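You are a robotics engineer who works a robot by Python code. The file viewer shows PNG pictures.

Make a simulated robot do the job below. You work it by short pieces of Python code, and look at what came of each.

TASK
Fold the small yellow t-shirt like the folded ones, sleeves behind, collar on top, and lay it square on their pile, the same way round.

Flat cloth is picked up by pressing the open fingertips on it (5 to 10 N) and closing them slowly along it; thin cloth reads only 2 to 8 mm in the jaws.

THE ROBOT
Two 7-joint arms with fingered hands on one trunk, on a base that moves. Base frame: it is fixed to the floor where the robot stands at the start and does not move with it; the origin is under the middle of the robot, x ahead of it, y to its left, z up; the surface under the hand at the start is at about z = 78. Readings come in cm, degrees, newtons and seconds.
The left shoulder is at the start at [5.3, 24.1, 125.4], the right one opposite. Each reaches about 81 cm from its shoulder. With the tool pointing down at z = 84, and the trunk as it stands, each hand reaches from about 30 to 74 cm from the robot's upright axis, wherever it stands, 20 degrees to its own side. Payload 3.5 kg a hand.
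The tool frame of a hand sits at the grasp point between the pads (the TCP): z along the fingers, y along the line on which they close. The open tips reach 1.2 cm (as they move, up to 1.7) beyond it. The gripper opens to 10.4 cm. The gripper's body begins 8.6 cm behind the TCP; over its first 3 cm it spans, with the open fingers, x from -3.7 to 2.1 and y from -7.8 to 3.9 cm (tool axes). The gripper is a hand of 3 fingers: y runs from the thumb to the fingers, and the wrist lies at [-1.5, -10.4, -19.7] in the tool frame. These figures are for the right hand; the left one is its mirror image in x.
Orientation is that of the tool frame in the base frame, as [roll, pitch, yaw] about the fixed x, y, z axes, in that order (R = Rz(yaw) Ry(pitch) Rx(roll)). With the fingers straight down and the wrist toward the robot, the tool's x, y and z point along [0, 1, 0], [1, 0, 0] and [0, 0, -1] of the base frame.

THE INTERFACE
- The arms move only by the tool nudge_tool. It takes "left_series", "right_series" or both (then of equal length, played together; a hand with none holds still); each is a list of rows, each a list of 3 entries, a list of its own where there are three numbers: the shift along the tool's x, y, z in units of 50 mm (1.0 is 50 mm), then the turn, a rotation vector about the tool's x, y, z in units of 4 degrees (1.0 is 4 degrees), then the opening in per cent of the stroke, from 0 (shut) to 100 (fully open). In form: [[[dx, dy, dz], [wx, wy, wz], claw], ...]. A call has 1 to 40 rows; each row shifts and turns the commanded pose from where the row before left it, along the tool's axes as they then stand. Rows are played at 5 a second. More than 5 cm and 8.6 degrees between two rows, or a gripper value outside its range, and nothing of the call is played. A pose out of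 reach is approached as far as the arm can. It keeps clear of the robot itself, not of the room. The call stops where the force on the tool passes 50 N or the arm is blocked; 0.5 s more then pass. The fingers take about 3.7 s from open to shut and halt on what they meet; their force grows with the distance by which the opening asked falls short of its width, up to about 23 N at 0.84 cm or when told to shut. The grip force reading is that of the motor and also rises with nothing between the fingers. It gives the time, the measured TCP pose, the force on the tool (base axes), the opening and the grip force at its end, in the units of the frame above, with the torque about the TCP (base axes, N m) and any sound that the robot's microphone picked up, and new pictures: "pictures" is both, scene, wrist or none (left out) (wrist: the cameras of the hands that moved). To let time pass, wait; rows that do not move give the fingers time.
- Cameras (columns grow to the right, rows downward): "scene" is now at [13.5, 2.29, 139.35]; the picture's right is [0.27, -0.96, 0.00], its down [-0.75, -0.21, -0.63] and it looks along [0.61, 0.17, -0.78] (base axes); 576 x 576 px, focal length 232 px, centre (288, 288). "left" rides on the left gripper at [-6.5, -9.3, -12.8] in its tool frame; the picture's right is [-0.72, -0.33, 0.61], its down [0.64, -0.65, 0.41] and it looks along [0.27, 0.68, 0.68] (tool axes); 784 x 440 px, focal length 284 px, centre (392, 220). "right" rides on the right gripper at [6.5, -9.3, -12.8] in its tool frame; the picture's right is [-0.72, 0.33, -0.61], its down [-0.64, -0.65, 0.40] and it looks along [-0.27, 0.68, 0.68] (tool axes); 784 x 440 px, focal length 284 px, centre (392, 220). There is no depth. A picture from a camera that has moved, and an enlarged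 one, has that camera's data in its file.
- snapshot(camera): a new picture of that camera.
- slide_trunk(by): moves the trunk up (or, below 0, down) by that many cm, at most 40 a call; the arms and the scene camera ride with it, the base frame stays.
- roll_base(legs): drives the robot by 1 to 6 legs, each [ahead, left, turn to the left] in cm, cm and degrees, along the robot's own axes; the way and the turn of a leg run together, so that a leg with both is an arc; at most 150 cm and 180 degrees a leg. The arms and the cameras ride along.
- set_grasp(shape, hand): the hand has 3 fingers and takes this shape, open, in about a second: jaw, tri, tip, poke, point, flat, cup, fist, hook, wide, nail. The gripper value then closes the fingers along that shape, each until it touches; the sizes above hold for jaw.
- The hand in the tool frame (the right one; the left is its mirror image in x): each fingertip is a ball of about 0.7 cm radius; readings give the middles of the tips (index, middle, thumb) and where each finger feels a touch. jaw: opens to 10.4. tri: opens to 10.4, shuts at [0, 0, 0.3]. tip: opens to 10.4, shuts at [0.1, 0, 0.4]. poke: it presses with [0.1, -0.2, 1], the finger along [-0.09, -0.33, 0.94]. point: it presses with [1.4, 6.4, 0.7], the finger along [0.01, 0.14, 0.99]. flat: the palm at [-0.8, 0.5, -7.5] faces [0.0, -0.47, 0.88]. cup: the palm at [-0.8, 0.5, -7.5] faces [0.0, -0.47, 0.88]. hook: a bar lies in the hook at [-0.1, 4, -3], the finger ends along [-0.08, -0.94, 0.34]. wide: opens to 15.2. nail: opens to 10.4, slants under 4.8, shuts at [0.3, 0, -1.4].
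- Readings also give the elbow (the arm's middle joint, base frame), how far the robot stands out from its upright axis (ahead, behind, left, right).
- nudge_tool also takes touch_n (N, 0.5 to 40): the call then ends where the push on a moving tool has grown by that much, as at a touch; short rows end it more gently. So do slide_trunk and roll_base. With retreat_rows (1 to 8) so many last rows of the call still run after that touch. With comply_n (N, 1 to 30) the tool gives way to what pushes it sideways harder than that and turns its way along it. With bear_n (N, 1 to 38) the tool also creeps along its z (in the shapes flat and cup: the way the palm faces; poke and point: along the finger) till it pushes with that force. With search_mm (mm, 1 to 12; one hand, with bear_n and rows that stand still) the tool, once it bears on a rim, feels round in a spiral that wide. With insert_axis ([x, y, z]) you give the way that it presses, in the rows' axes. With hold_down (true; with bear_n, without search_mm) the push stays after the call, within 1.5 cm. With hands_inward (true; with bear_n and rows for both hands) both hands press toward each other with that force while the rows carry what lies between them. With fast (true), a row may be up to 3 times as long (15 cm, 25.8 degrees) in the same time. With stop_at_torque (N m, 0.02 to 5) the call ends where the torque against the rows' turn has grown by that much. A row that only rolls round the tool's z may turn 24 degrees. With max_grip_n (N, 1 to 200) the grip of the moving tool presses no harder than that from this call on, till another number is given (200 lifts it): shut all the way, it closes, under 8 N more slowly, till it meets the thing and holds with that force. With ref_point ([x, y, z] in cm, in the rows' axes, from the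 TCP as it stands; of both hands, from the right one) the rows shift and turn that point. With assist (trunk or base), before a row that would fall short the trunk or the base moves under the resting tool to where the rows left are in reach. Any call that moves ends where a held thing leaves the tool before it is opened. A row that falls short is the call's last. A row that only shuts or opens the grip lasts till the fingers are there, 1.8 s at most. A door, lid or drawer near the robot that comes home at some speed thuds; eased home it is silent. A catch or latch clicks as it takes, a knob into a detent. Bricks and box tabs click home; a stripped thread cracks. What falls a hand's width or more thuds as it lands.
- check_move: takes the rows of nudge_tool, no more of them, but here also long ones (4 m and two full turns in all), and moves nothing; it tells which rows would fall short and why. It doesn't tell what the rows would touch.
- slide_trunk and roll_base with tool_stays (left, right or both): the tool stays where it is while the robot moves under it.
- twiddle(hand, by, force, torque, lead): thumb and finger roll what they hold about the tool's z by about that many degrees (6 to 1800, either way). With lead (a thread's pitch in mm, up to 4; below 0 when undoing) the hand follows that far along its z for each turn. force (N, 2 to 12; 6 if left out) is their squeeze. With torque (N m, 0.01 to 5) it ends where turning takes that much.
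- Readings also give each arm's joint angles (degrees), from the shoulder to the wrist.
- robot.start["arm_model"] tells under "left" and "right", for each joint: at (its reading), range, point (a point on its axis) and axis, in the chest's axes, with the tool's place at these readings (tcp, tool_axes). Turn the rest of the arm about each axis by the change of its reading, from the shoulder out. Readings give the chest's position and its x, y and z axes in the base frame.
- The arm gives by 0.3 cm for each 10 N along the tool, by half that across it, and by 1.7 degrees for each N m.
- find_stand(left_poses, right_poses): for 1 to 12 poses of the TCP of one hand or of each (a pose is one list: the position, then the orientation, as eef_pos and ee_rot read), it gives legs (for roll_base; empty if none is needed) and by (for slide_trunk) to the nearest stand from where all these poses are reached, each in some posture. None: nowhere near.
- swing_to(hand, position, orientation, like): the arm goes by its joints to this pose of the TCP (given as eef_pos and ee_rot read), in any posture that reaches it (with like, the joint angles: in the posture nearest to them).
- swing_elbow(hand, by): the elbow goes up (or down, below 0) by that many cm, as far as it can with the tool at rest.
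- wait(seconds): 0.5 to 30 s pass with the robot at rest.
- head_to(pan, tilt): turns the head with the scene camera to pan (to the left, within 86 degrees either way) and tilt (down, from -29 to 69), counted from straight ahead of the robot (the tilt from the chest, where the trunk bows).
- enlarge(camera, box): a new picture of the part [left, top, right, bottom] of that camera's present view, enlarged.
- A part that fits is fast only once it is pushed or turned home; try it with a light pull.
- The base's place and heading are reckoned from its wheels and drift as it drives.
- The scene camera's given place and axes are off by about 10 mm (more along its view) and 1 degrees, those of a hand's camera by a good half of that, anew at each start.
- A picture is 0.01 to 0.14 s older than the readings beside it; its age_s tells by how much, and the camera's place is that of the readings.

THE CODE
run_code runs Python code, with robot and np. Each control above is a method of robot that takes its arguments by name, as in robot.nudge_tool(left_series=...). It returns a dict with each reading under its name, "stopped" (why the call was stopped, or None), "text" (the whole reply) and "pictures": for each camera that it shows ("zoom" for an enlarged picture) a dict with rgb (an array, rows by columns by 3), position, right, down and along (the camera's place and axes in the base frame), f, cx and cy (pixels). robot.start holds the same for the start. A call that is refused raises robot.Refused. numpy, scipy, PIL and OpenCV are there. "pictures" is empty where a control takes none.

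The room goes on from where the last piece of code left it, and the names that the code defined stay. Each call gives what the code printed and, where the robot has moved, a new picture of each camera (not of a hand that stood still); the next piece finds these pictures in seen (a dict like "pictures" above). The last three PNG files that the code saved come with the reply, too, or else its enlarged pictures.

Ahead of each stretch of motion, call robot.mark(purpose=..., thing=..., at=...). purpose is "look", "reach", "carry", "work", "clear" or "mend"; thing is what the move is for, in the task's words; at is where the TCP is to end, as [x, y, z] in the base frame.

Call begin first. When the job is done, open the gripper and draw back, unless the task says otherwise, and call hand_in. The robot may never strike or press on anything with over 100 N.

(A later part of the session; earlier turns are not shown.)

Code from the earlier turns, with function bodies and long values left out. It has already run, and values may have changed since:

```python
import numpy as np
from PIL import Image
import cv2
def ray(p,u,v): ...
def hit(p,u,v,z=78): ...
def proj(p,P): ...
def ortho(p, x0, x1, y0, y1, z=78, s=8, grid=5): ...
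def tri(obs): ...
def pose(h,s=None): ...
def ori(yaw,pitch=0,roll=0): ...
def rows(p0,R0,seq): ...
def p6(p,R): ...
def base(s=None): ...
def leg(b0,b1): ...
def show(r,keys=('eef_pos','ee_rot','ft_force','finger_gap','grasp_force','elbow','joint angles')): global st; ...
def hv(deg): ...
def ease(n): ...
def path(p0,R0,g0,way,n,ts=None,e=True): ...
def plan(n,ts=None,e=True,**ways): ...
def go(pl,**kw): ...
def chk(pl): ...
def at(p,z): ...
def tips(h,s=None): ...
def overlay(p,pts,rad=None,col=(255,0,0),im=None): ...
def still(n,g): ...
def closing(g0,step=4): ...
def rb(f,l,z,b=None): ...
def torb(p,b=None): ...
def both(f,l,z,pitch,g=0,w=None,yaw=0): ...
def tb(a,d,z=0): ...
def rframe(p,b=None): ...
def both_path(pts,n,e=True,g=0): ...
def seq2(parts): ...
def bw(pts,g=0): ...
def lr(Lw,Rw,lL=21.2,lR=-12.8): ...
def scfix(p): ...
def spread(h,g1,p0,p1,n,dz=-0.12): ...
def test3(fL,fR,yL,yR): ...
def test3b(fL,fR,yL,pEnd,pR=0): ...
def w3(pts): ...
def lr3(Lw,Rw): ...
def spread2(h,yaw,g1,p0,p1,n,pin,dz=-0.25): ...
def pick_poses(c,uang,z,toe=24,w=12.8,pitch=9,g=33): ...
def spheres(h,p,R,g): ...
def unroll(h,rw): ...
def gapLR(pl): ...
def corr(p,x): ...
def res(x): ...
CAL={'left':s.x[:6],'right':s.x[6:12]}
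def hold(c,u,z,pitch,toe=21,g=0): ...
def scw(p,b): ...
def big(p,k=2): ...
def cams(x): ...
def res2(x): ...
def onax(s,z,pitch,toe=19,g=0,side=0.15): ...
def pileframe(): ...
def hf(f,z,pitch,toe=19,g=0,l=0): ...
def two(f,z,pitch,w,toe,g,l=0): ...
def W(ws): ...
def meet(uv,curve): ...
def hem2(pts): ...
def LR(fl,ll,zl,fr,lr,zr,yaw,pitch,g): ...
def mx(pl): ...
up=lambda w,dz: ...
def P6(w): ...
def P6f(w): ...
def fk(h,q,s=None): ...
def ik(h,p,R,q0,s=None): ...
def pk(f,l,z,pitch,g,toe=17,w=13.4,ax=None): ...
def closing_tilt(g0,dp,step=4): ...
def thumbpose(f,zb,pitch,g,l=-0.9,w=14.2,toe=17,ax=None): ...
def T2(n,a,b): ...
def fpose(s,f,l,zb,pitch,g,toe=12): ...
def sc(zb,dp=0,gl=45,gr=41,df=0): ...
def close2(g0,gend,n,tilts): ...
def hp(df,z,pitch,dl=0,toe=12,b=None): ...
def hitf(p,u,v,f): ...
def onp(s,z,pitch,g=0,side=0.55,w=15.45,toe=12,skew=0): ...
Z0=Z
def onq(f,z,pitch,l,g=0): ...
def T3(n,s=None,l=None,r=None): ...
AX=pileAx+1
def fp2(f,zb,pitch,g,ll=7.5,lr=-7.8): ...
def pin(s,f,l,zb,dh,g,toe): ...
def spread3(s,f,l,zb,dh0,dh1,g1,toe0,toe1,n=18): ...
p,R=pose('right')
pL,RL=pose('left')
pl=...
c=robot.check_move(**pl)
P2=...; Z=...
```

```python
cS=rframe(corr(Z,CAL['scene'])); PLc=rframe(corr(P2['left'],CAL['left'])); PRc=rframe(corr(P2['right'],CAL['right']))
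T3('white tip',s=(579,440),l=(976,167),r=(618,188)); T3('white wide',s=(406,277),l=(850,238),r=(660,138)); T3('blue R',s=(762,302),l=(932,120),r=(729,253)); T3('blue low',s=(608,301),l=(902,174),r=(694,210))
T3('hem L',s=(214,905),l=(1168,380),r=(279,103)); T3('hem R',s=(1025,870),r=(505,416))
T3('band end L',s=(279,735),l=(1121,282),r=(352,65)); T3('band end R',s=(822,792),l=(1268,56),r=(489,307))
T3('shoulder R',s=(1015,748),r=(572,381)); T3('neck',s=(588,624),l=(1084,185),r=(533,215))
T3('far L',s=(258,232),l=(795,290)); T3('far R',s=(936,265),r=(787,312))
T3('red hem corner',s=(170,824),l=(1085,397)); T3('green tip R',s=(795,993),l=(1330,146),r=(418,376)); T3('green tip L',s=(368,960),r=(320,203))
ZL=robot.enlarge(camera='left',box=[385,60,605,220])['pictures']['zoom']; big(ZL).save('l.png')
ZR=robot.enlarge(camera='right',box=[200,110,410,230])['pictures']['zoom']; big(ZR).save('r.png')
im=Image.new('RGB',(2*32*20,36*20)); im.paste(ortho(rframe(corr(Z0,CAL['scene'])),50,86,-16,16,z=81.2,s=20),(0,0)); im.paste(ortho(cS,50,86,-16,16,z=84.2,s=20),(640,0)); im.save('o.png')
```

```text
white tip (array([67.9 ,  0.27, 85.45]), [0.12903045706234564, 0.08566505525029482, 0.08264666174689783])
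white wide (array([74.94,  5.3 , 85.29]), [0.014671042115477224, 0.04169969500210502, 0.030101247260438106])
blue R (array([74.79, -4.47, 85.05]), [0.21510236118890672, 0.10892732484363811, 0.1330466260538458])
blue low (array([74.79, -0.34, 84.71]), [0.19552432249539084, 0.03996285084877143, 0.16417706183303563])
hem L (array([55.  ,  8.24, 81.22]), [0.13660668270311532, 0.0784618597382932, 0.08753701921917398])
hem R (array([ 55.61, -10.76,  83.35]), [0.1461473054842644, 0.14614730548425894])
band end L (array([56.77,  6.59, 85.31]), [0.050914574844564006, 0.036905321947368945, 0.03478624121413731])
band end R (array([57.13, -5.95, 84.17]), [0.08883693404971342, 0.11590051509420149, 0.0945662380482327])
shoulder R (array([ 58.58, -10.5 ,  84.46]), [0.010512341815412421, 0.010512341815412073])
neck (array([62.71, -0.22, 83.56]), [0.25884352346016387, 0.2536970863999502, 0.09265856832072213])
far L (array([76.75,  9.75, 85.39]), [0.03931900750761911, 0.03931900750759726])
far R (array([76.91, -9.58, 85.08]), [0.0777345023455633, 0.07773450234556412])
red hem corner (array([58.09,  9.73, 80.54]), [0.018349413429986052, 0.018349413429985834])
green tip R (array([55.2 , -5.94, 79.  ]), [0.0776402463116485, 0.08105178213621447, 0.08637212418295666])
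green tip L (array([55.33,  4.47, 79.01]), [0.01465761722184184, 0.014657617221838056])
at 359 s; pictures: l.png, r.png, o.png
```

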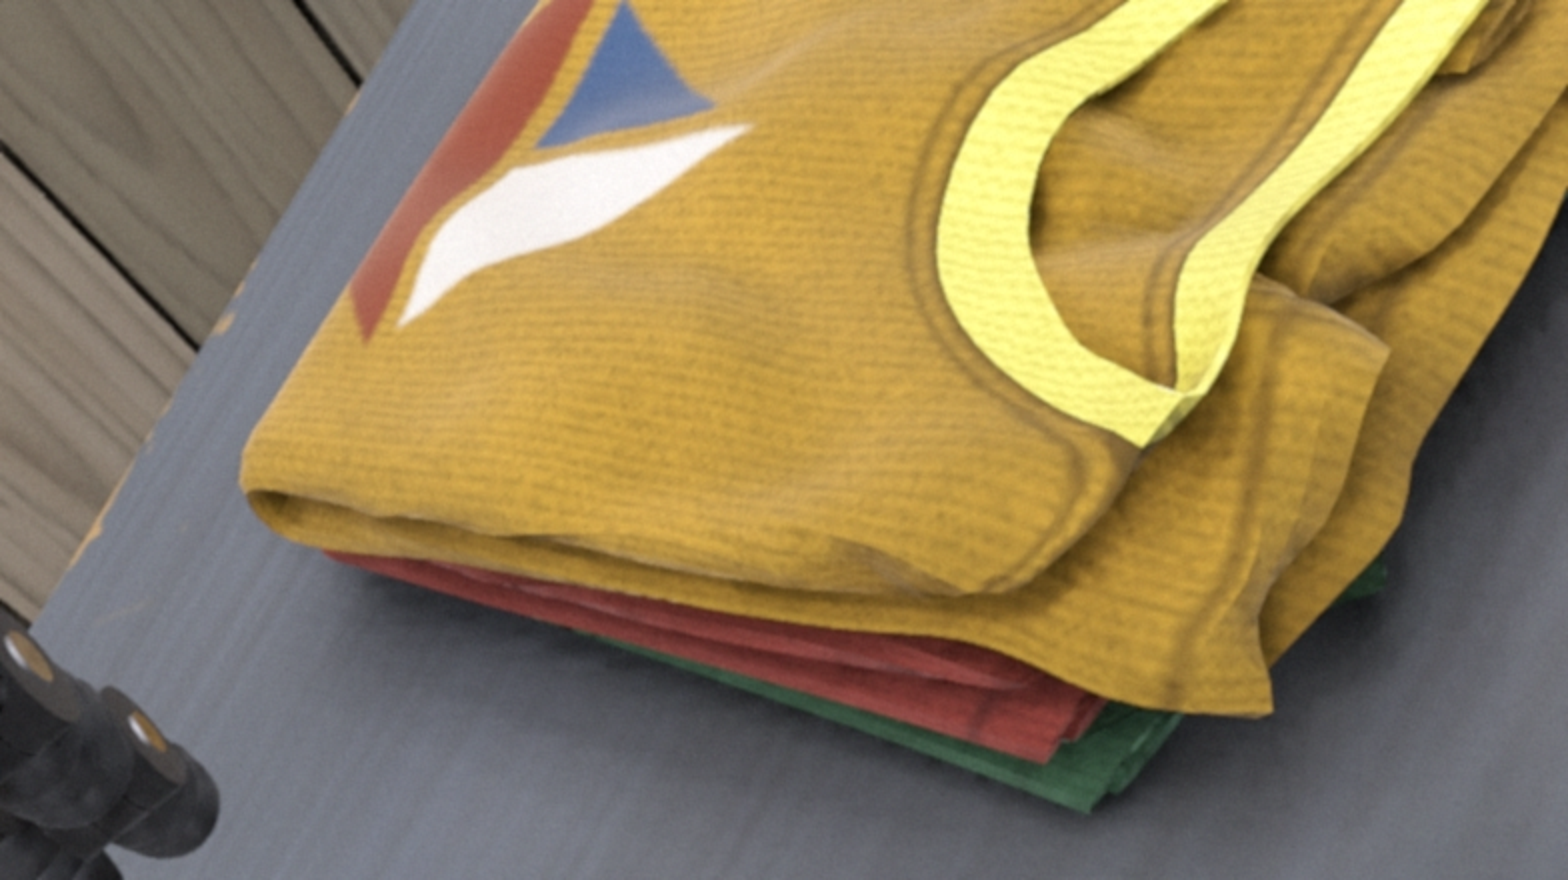

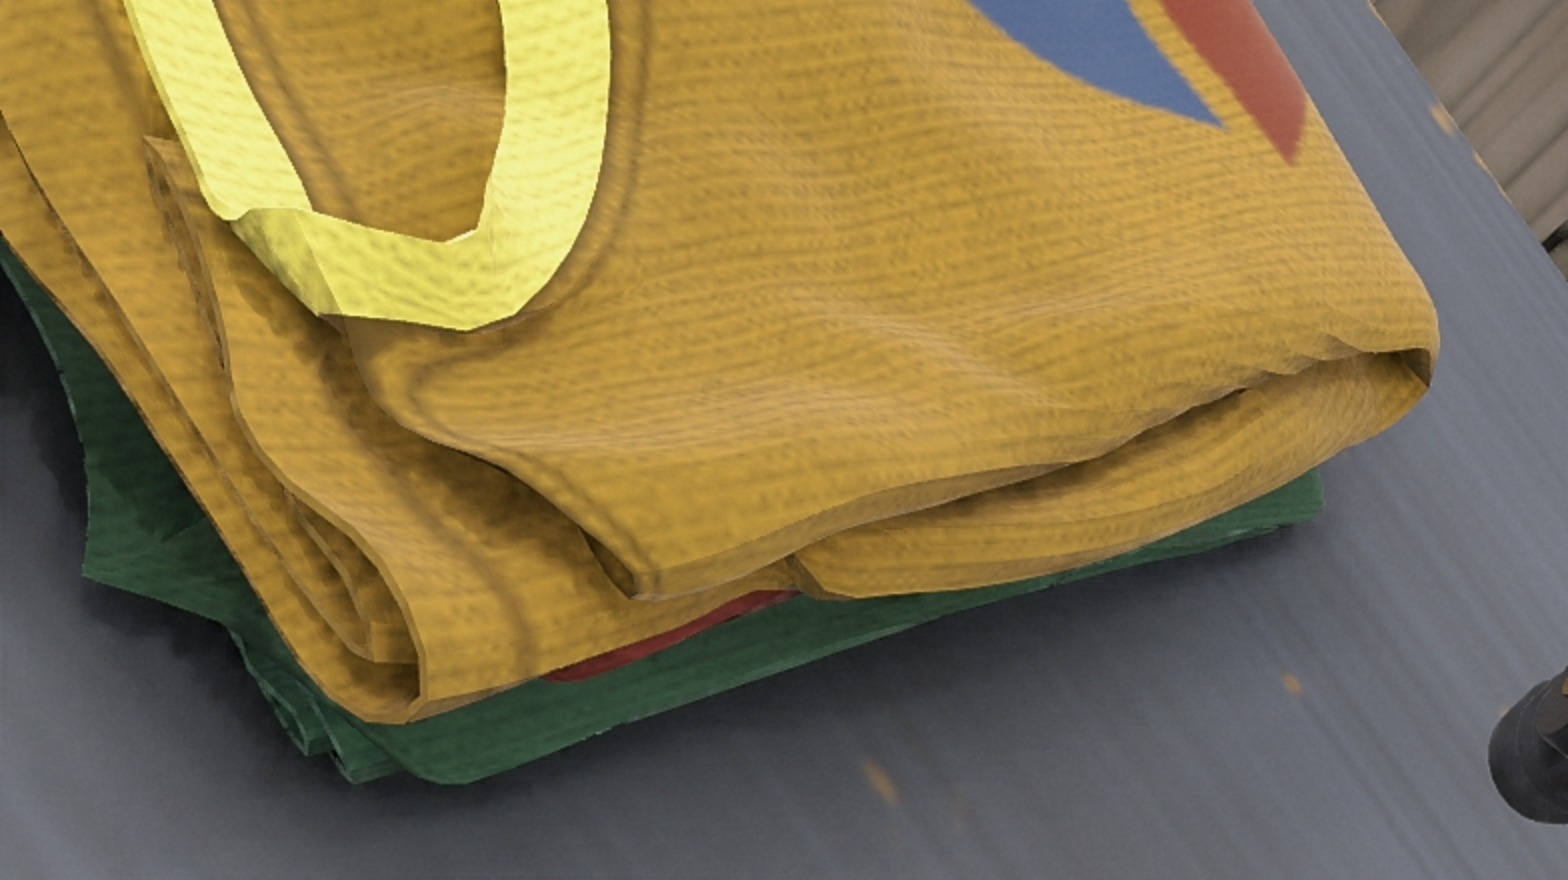

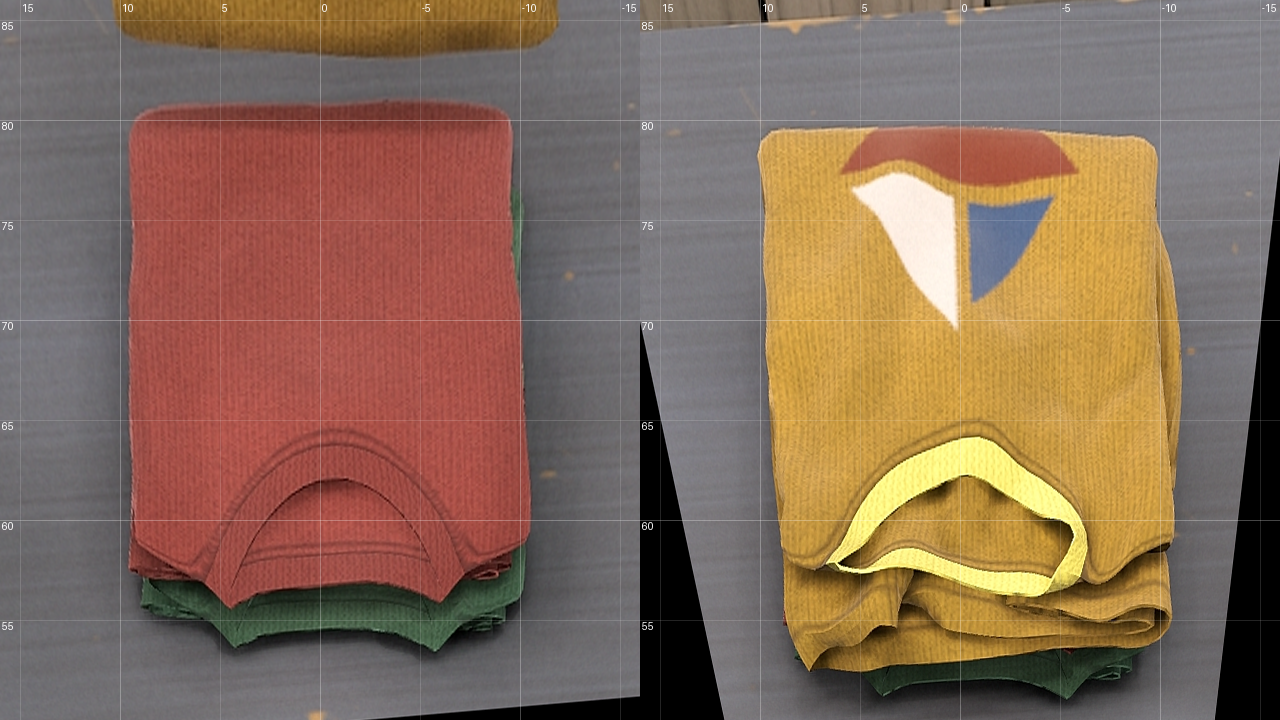

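```python
from scipy.ndimage import gaussian_filter, uniform_filter
def orth(p,z,s=10,x=(53,82),y=(-13,12)):
    xs=np.arange(x[1],x[0],-1/s); ys=np.arange(y[1],y[0],-1/s); X,Y=np.meshgrid(xs,ys,indexing='ij')
    uv,a=proj(p,np.stack([X,Y,np.full_like(X,z)],-1))
    g=p['rgb'].astype('f4').mean(2)
    return cv2.remap(g,uv[...,0].astype('f4')-.5,uv[...,1].astype('f4')-.5,cv2.INTER_LINEAR,borderValue=0)
def hmap():
    a=rframe(corr(robot.enlarge(camera='scene',box=[255,200,360,305])['pictures']['zoom'],CAL['scene']))
    b=rframe(corr(robot.enlarge(camera='right',box=[135,20,400,215])['pictures']['zoom'],CAL['right']))
    c=rframe(corr(robot.enlarge(camera='left',box=[390,0,690,200])['pictures']['zoom'],CAL['left']))
    zs=np.arange(81,87,.1); sc_=[]
    for z in zs:
        I=[orth(p,z) for p in (a,b,c)]; I=[gaussian_filter(i,1.5)-gaussian_filter(i,9) for i in I]
        def ncc(u,v): return gaussian_filter(u*v,11)/np.sqrt(gaussian_filter(u*u,11)*gaussian_filter(v*v,11)+1e-6)
        sc_.append(ncc(I[0],I[1])+ncc(I[0],I[2])+ncc(I[1],I[2]))
    sc_=np.array(sc_); return zs[sc_.argmax(0)],sc_.max(0)/3
Hm,Q=hmap()
print('      '+' '.join('%5d'%l for l in range(9,-11,-2)))
for f in range(78,55,-2): print('%4d  '%f+' '.join(('%5.1f'%Hm[int((82-f)*10),int((12-l)*10)] if Q[int((82-f)*10),int((12-l)*10)]>.45 else '    .') for l in range(9,-11,-2)))
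```

```text
9     7     5     3     1    -1    -3    -5    -7    -9
  78   85.1  85.1  85.2  85.3  85.2  84.8  85.0  85.2  85.1  85.0
  76   85.0  85.3  85.3  85.5  85.4  84.9  84.7  85.2  85.2  85.0
  74   85.0  85.3  85.4  85.5  85.0  85.0  84.6  84.7  85.2  85.1
  72   85.0  85.3  85.5  85.3  85.1  85.1  84.5  84.5  85.2     .
  70   84.9  85.1  85.2  85.2  85.3  85.3  85.0  84.7     .     .
  68   84.9  85.1  85.5  85.3  85.4  85.4  85.2  84.4  84.6     .
  66      .  84.9  85.0  84.8  84.4  84.6  84.5  84.2  84.2     .
  64      .  84.7  84.6  84.4  84.3  84.6  84.4  84.3  84.3  85.0
  62      .  84.7  84.6  84.4  84.0  84.1  84.2  84.4  84.4     .
  60      .  84.7  84.7  84.4  84.1  84.0  84.3  84.6  84.5  84.2
  58      .     .  84.7  84.6  84.4  83.7  83.5  84.7     .  84.7
  56      .     .  84.5  84.6  84.1  83.9  83.6  83.5  83.3  83.2
at 359 s; pictures: 533_zoom.png, 534_zoom.png, 535_zoom.png
```

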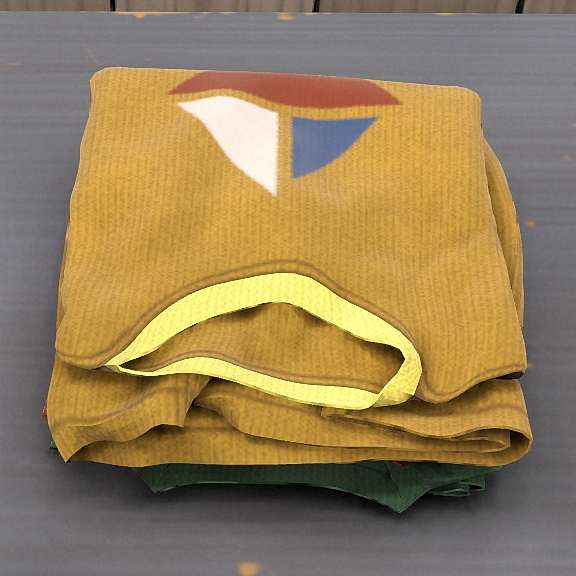

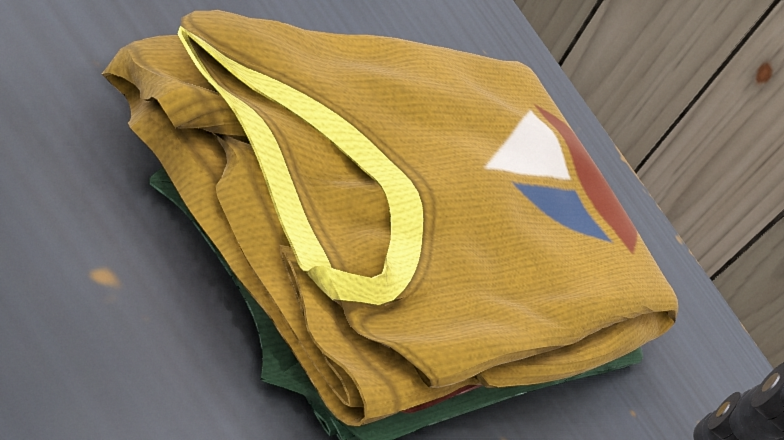

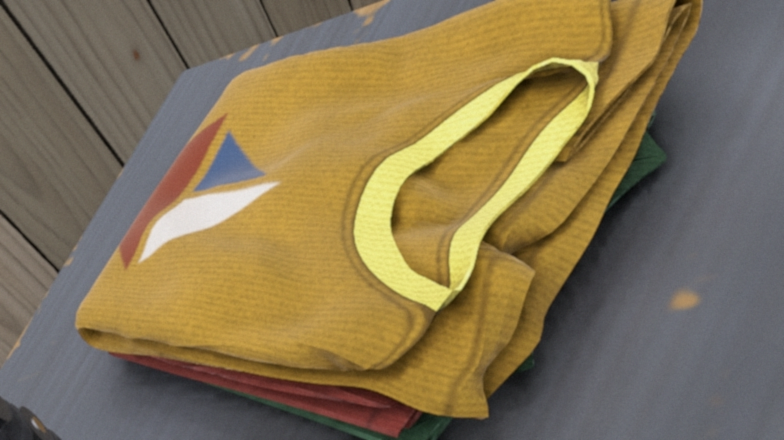

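```python
r = robot.snapshot(camera="scene")
from PIL import Image
p = r["pictures"]["scene"]
Image.fromarray(p["rgb"]).resize((1152,1152), Image.LANCZOS).save("final_scene.png")
print(r["text"][:1500])
try:
    z = robot.enlarge(camera="scene", box=[208,190,368,350])
    Image.fromarray(z["pictures"]["zoom"]["rgb"]).save("final_zoom.png")
except Exception as e:
    print(e)
```

```text
taken
at 359 s; pictures: final_scene.png, final_zoom.png
```

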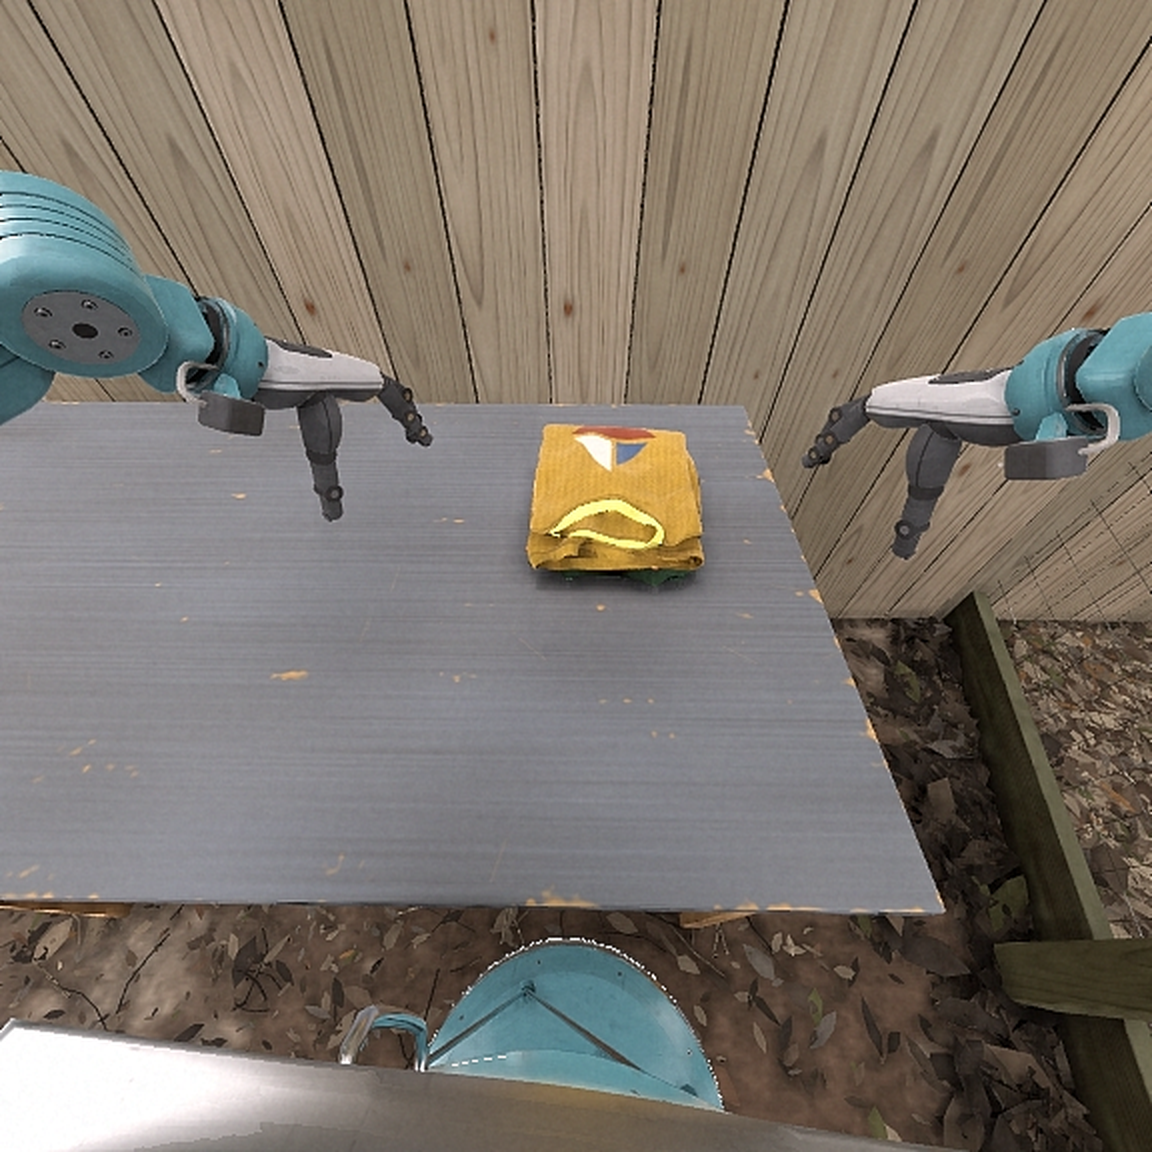

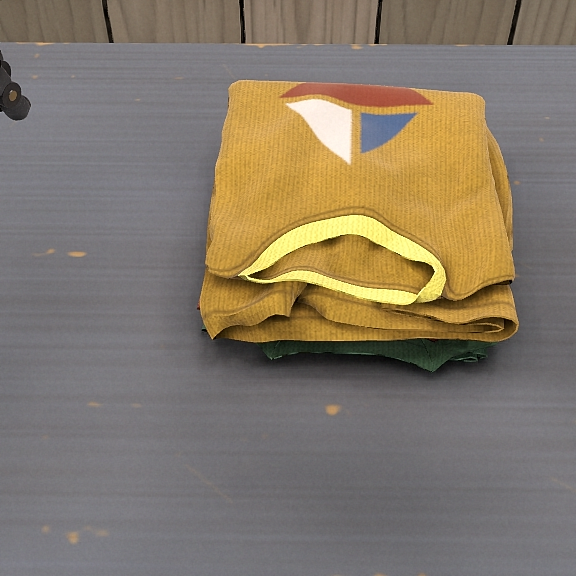

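Request:
hand_in()

```text
Handed in.
```

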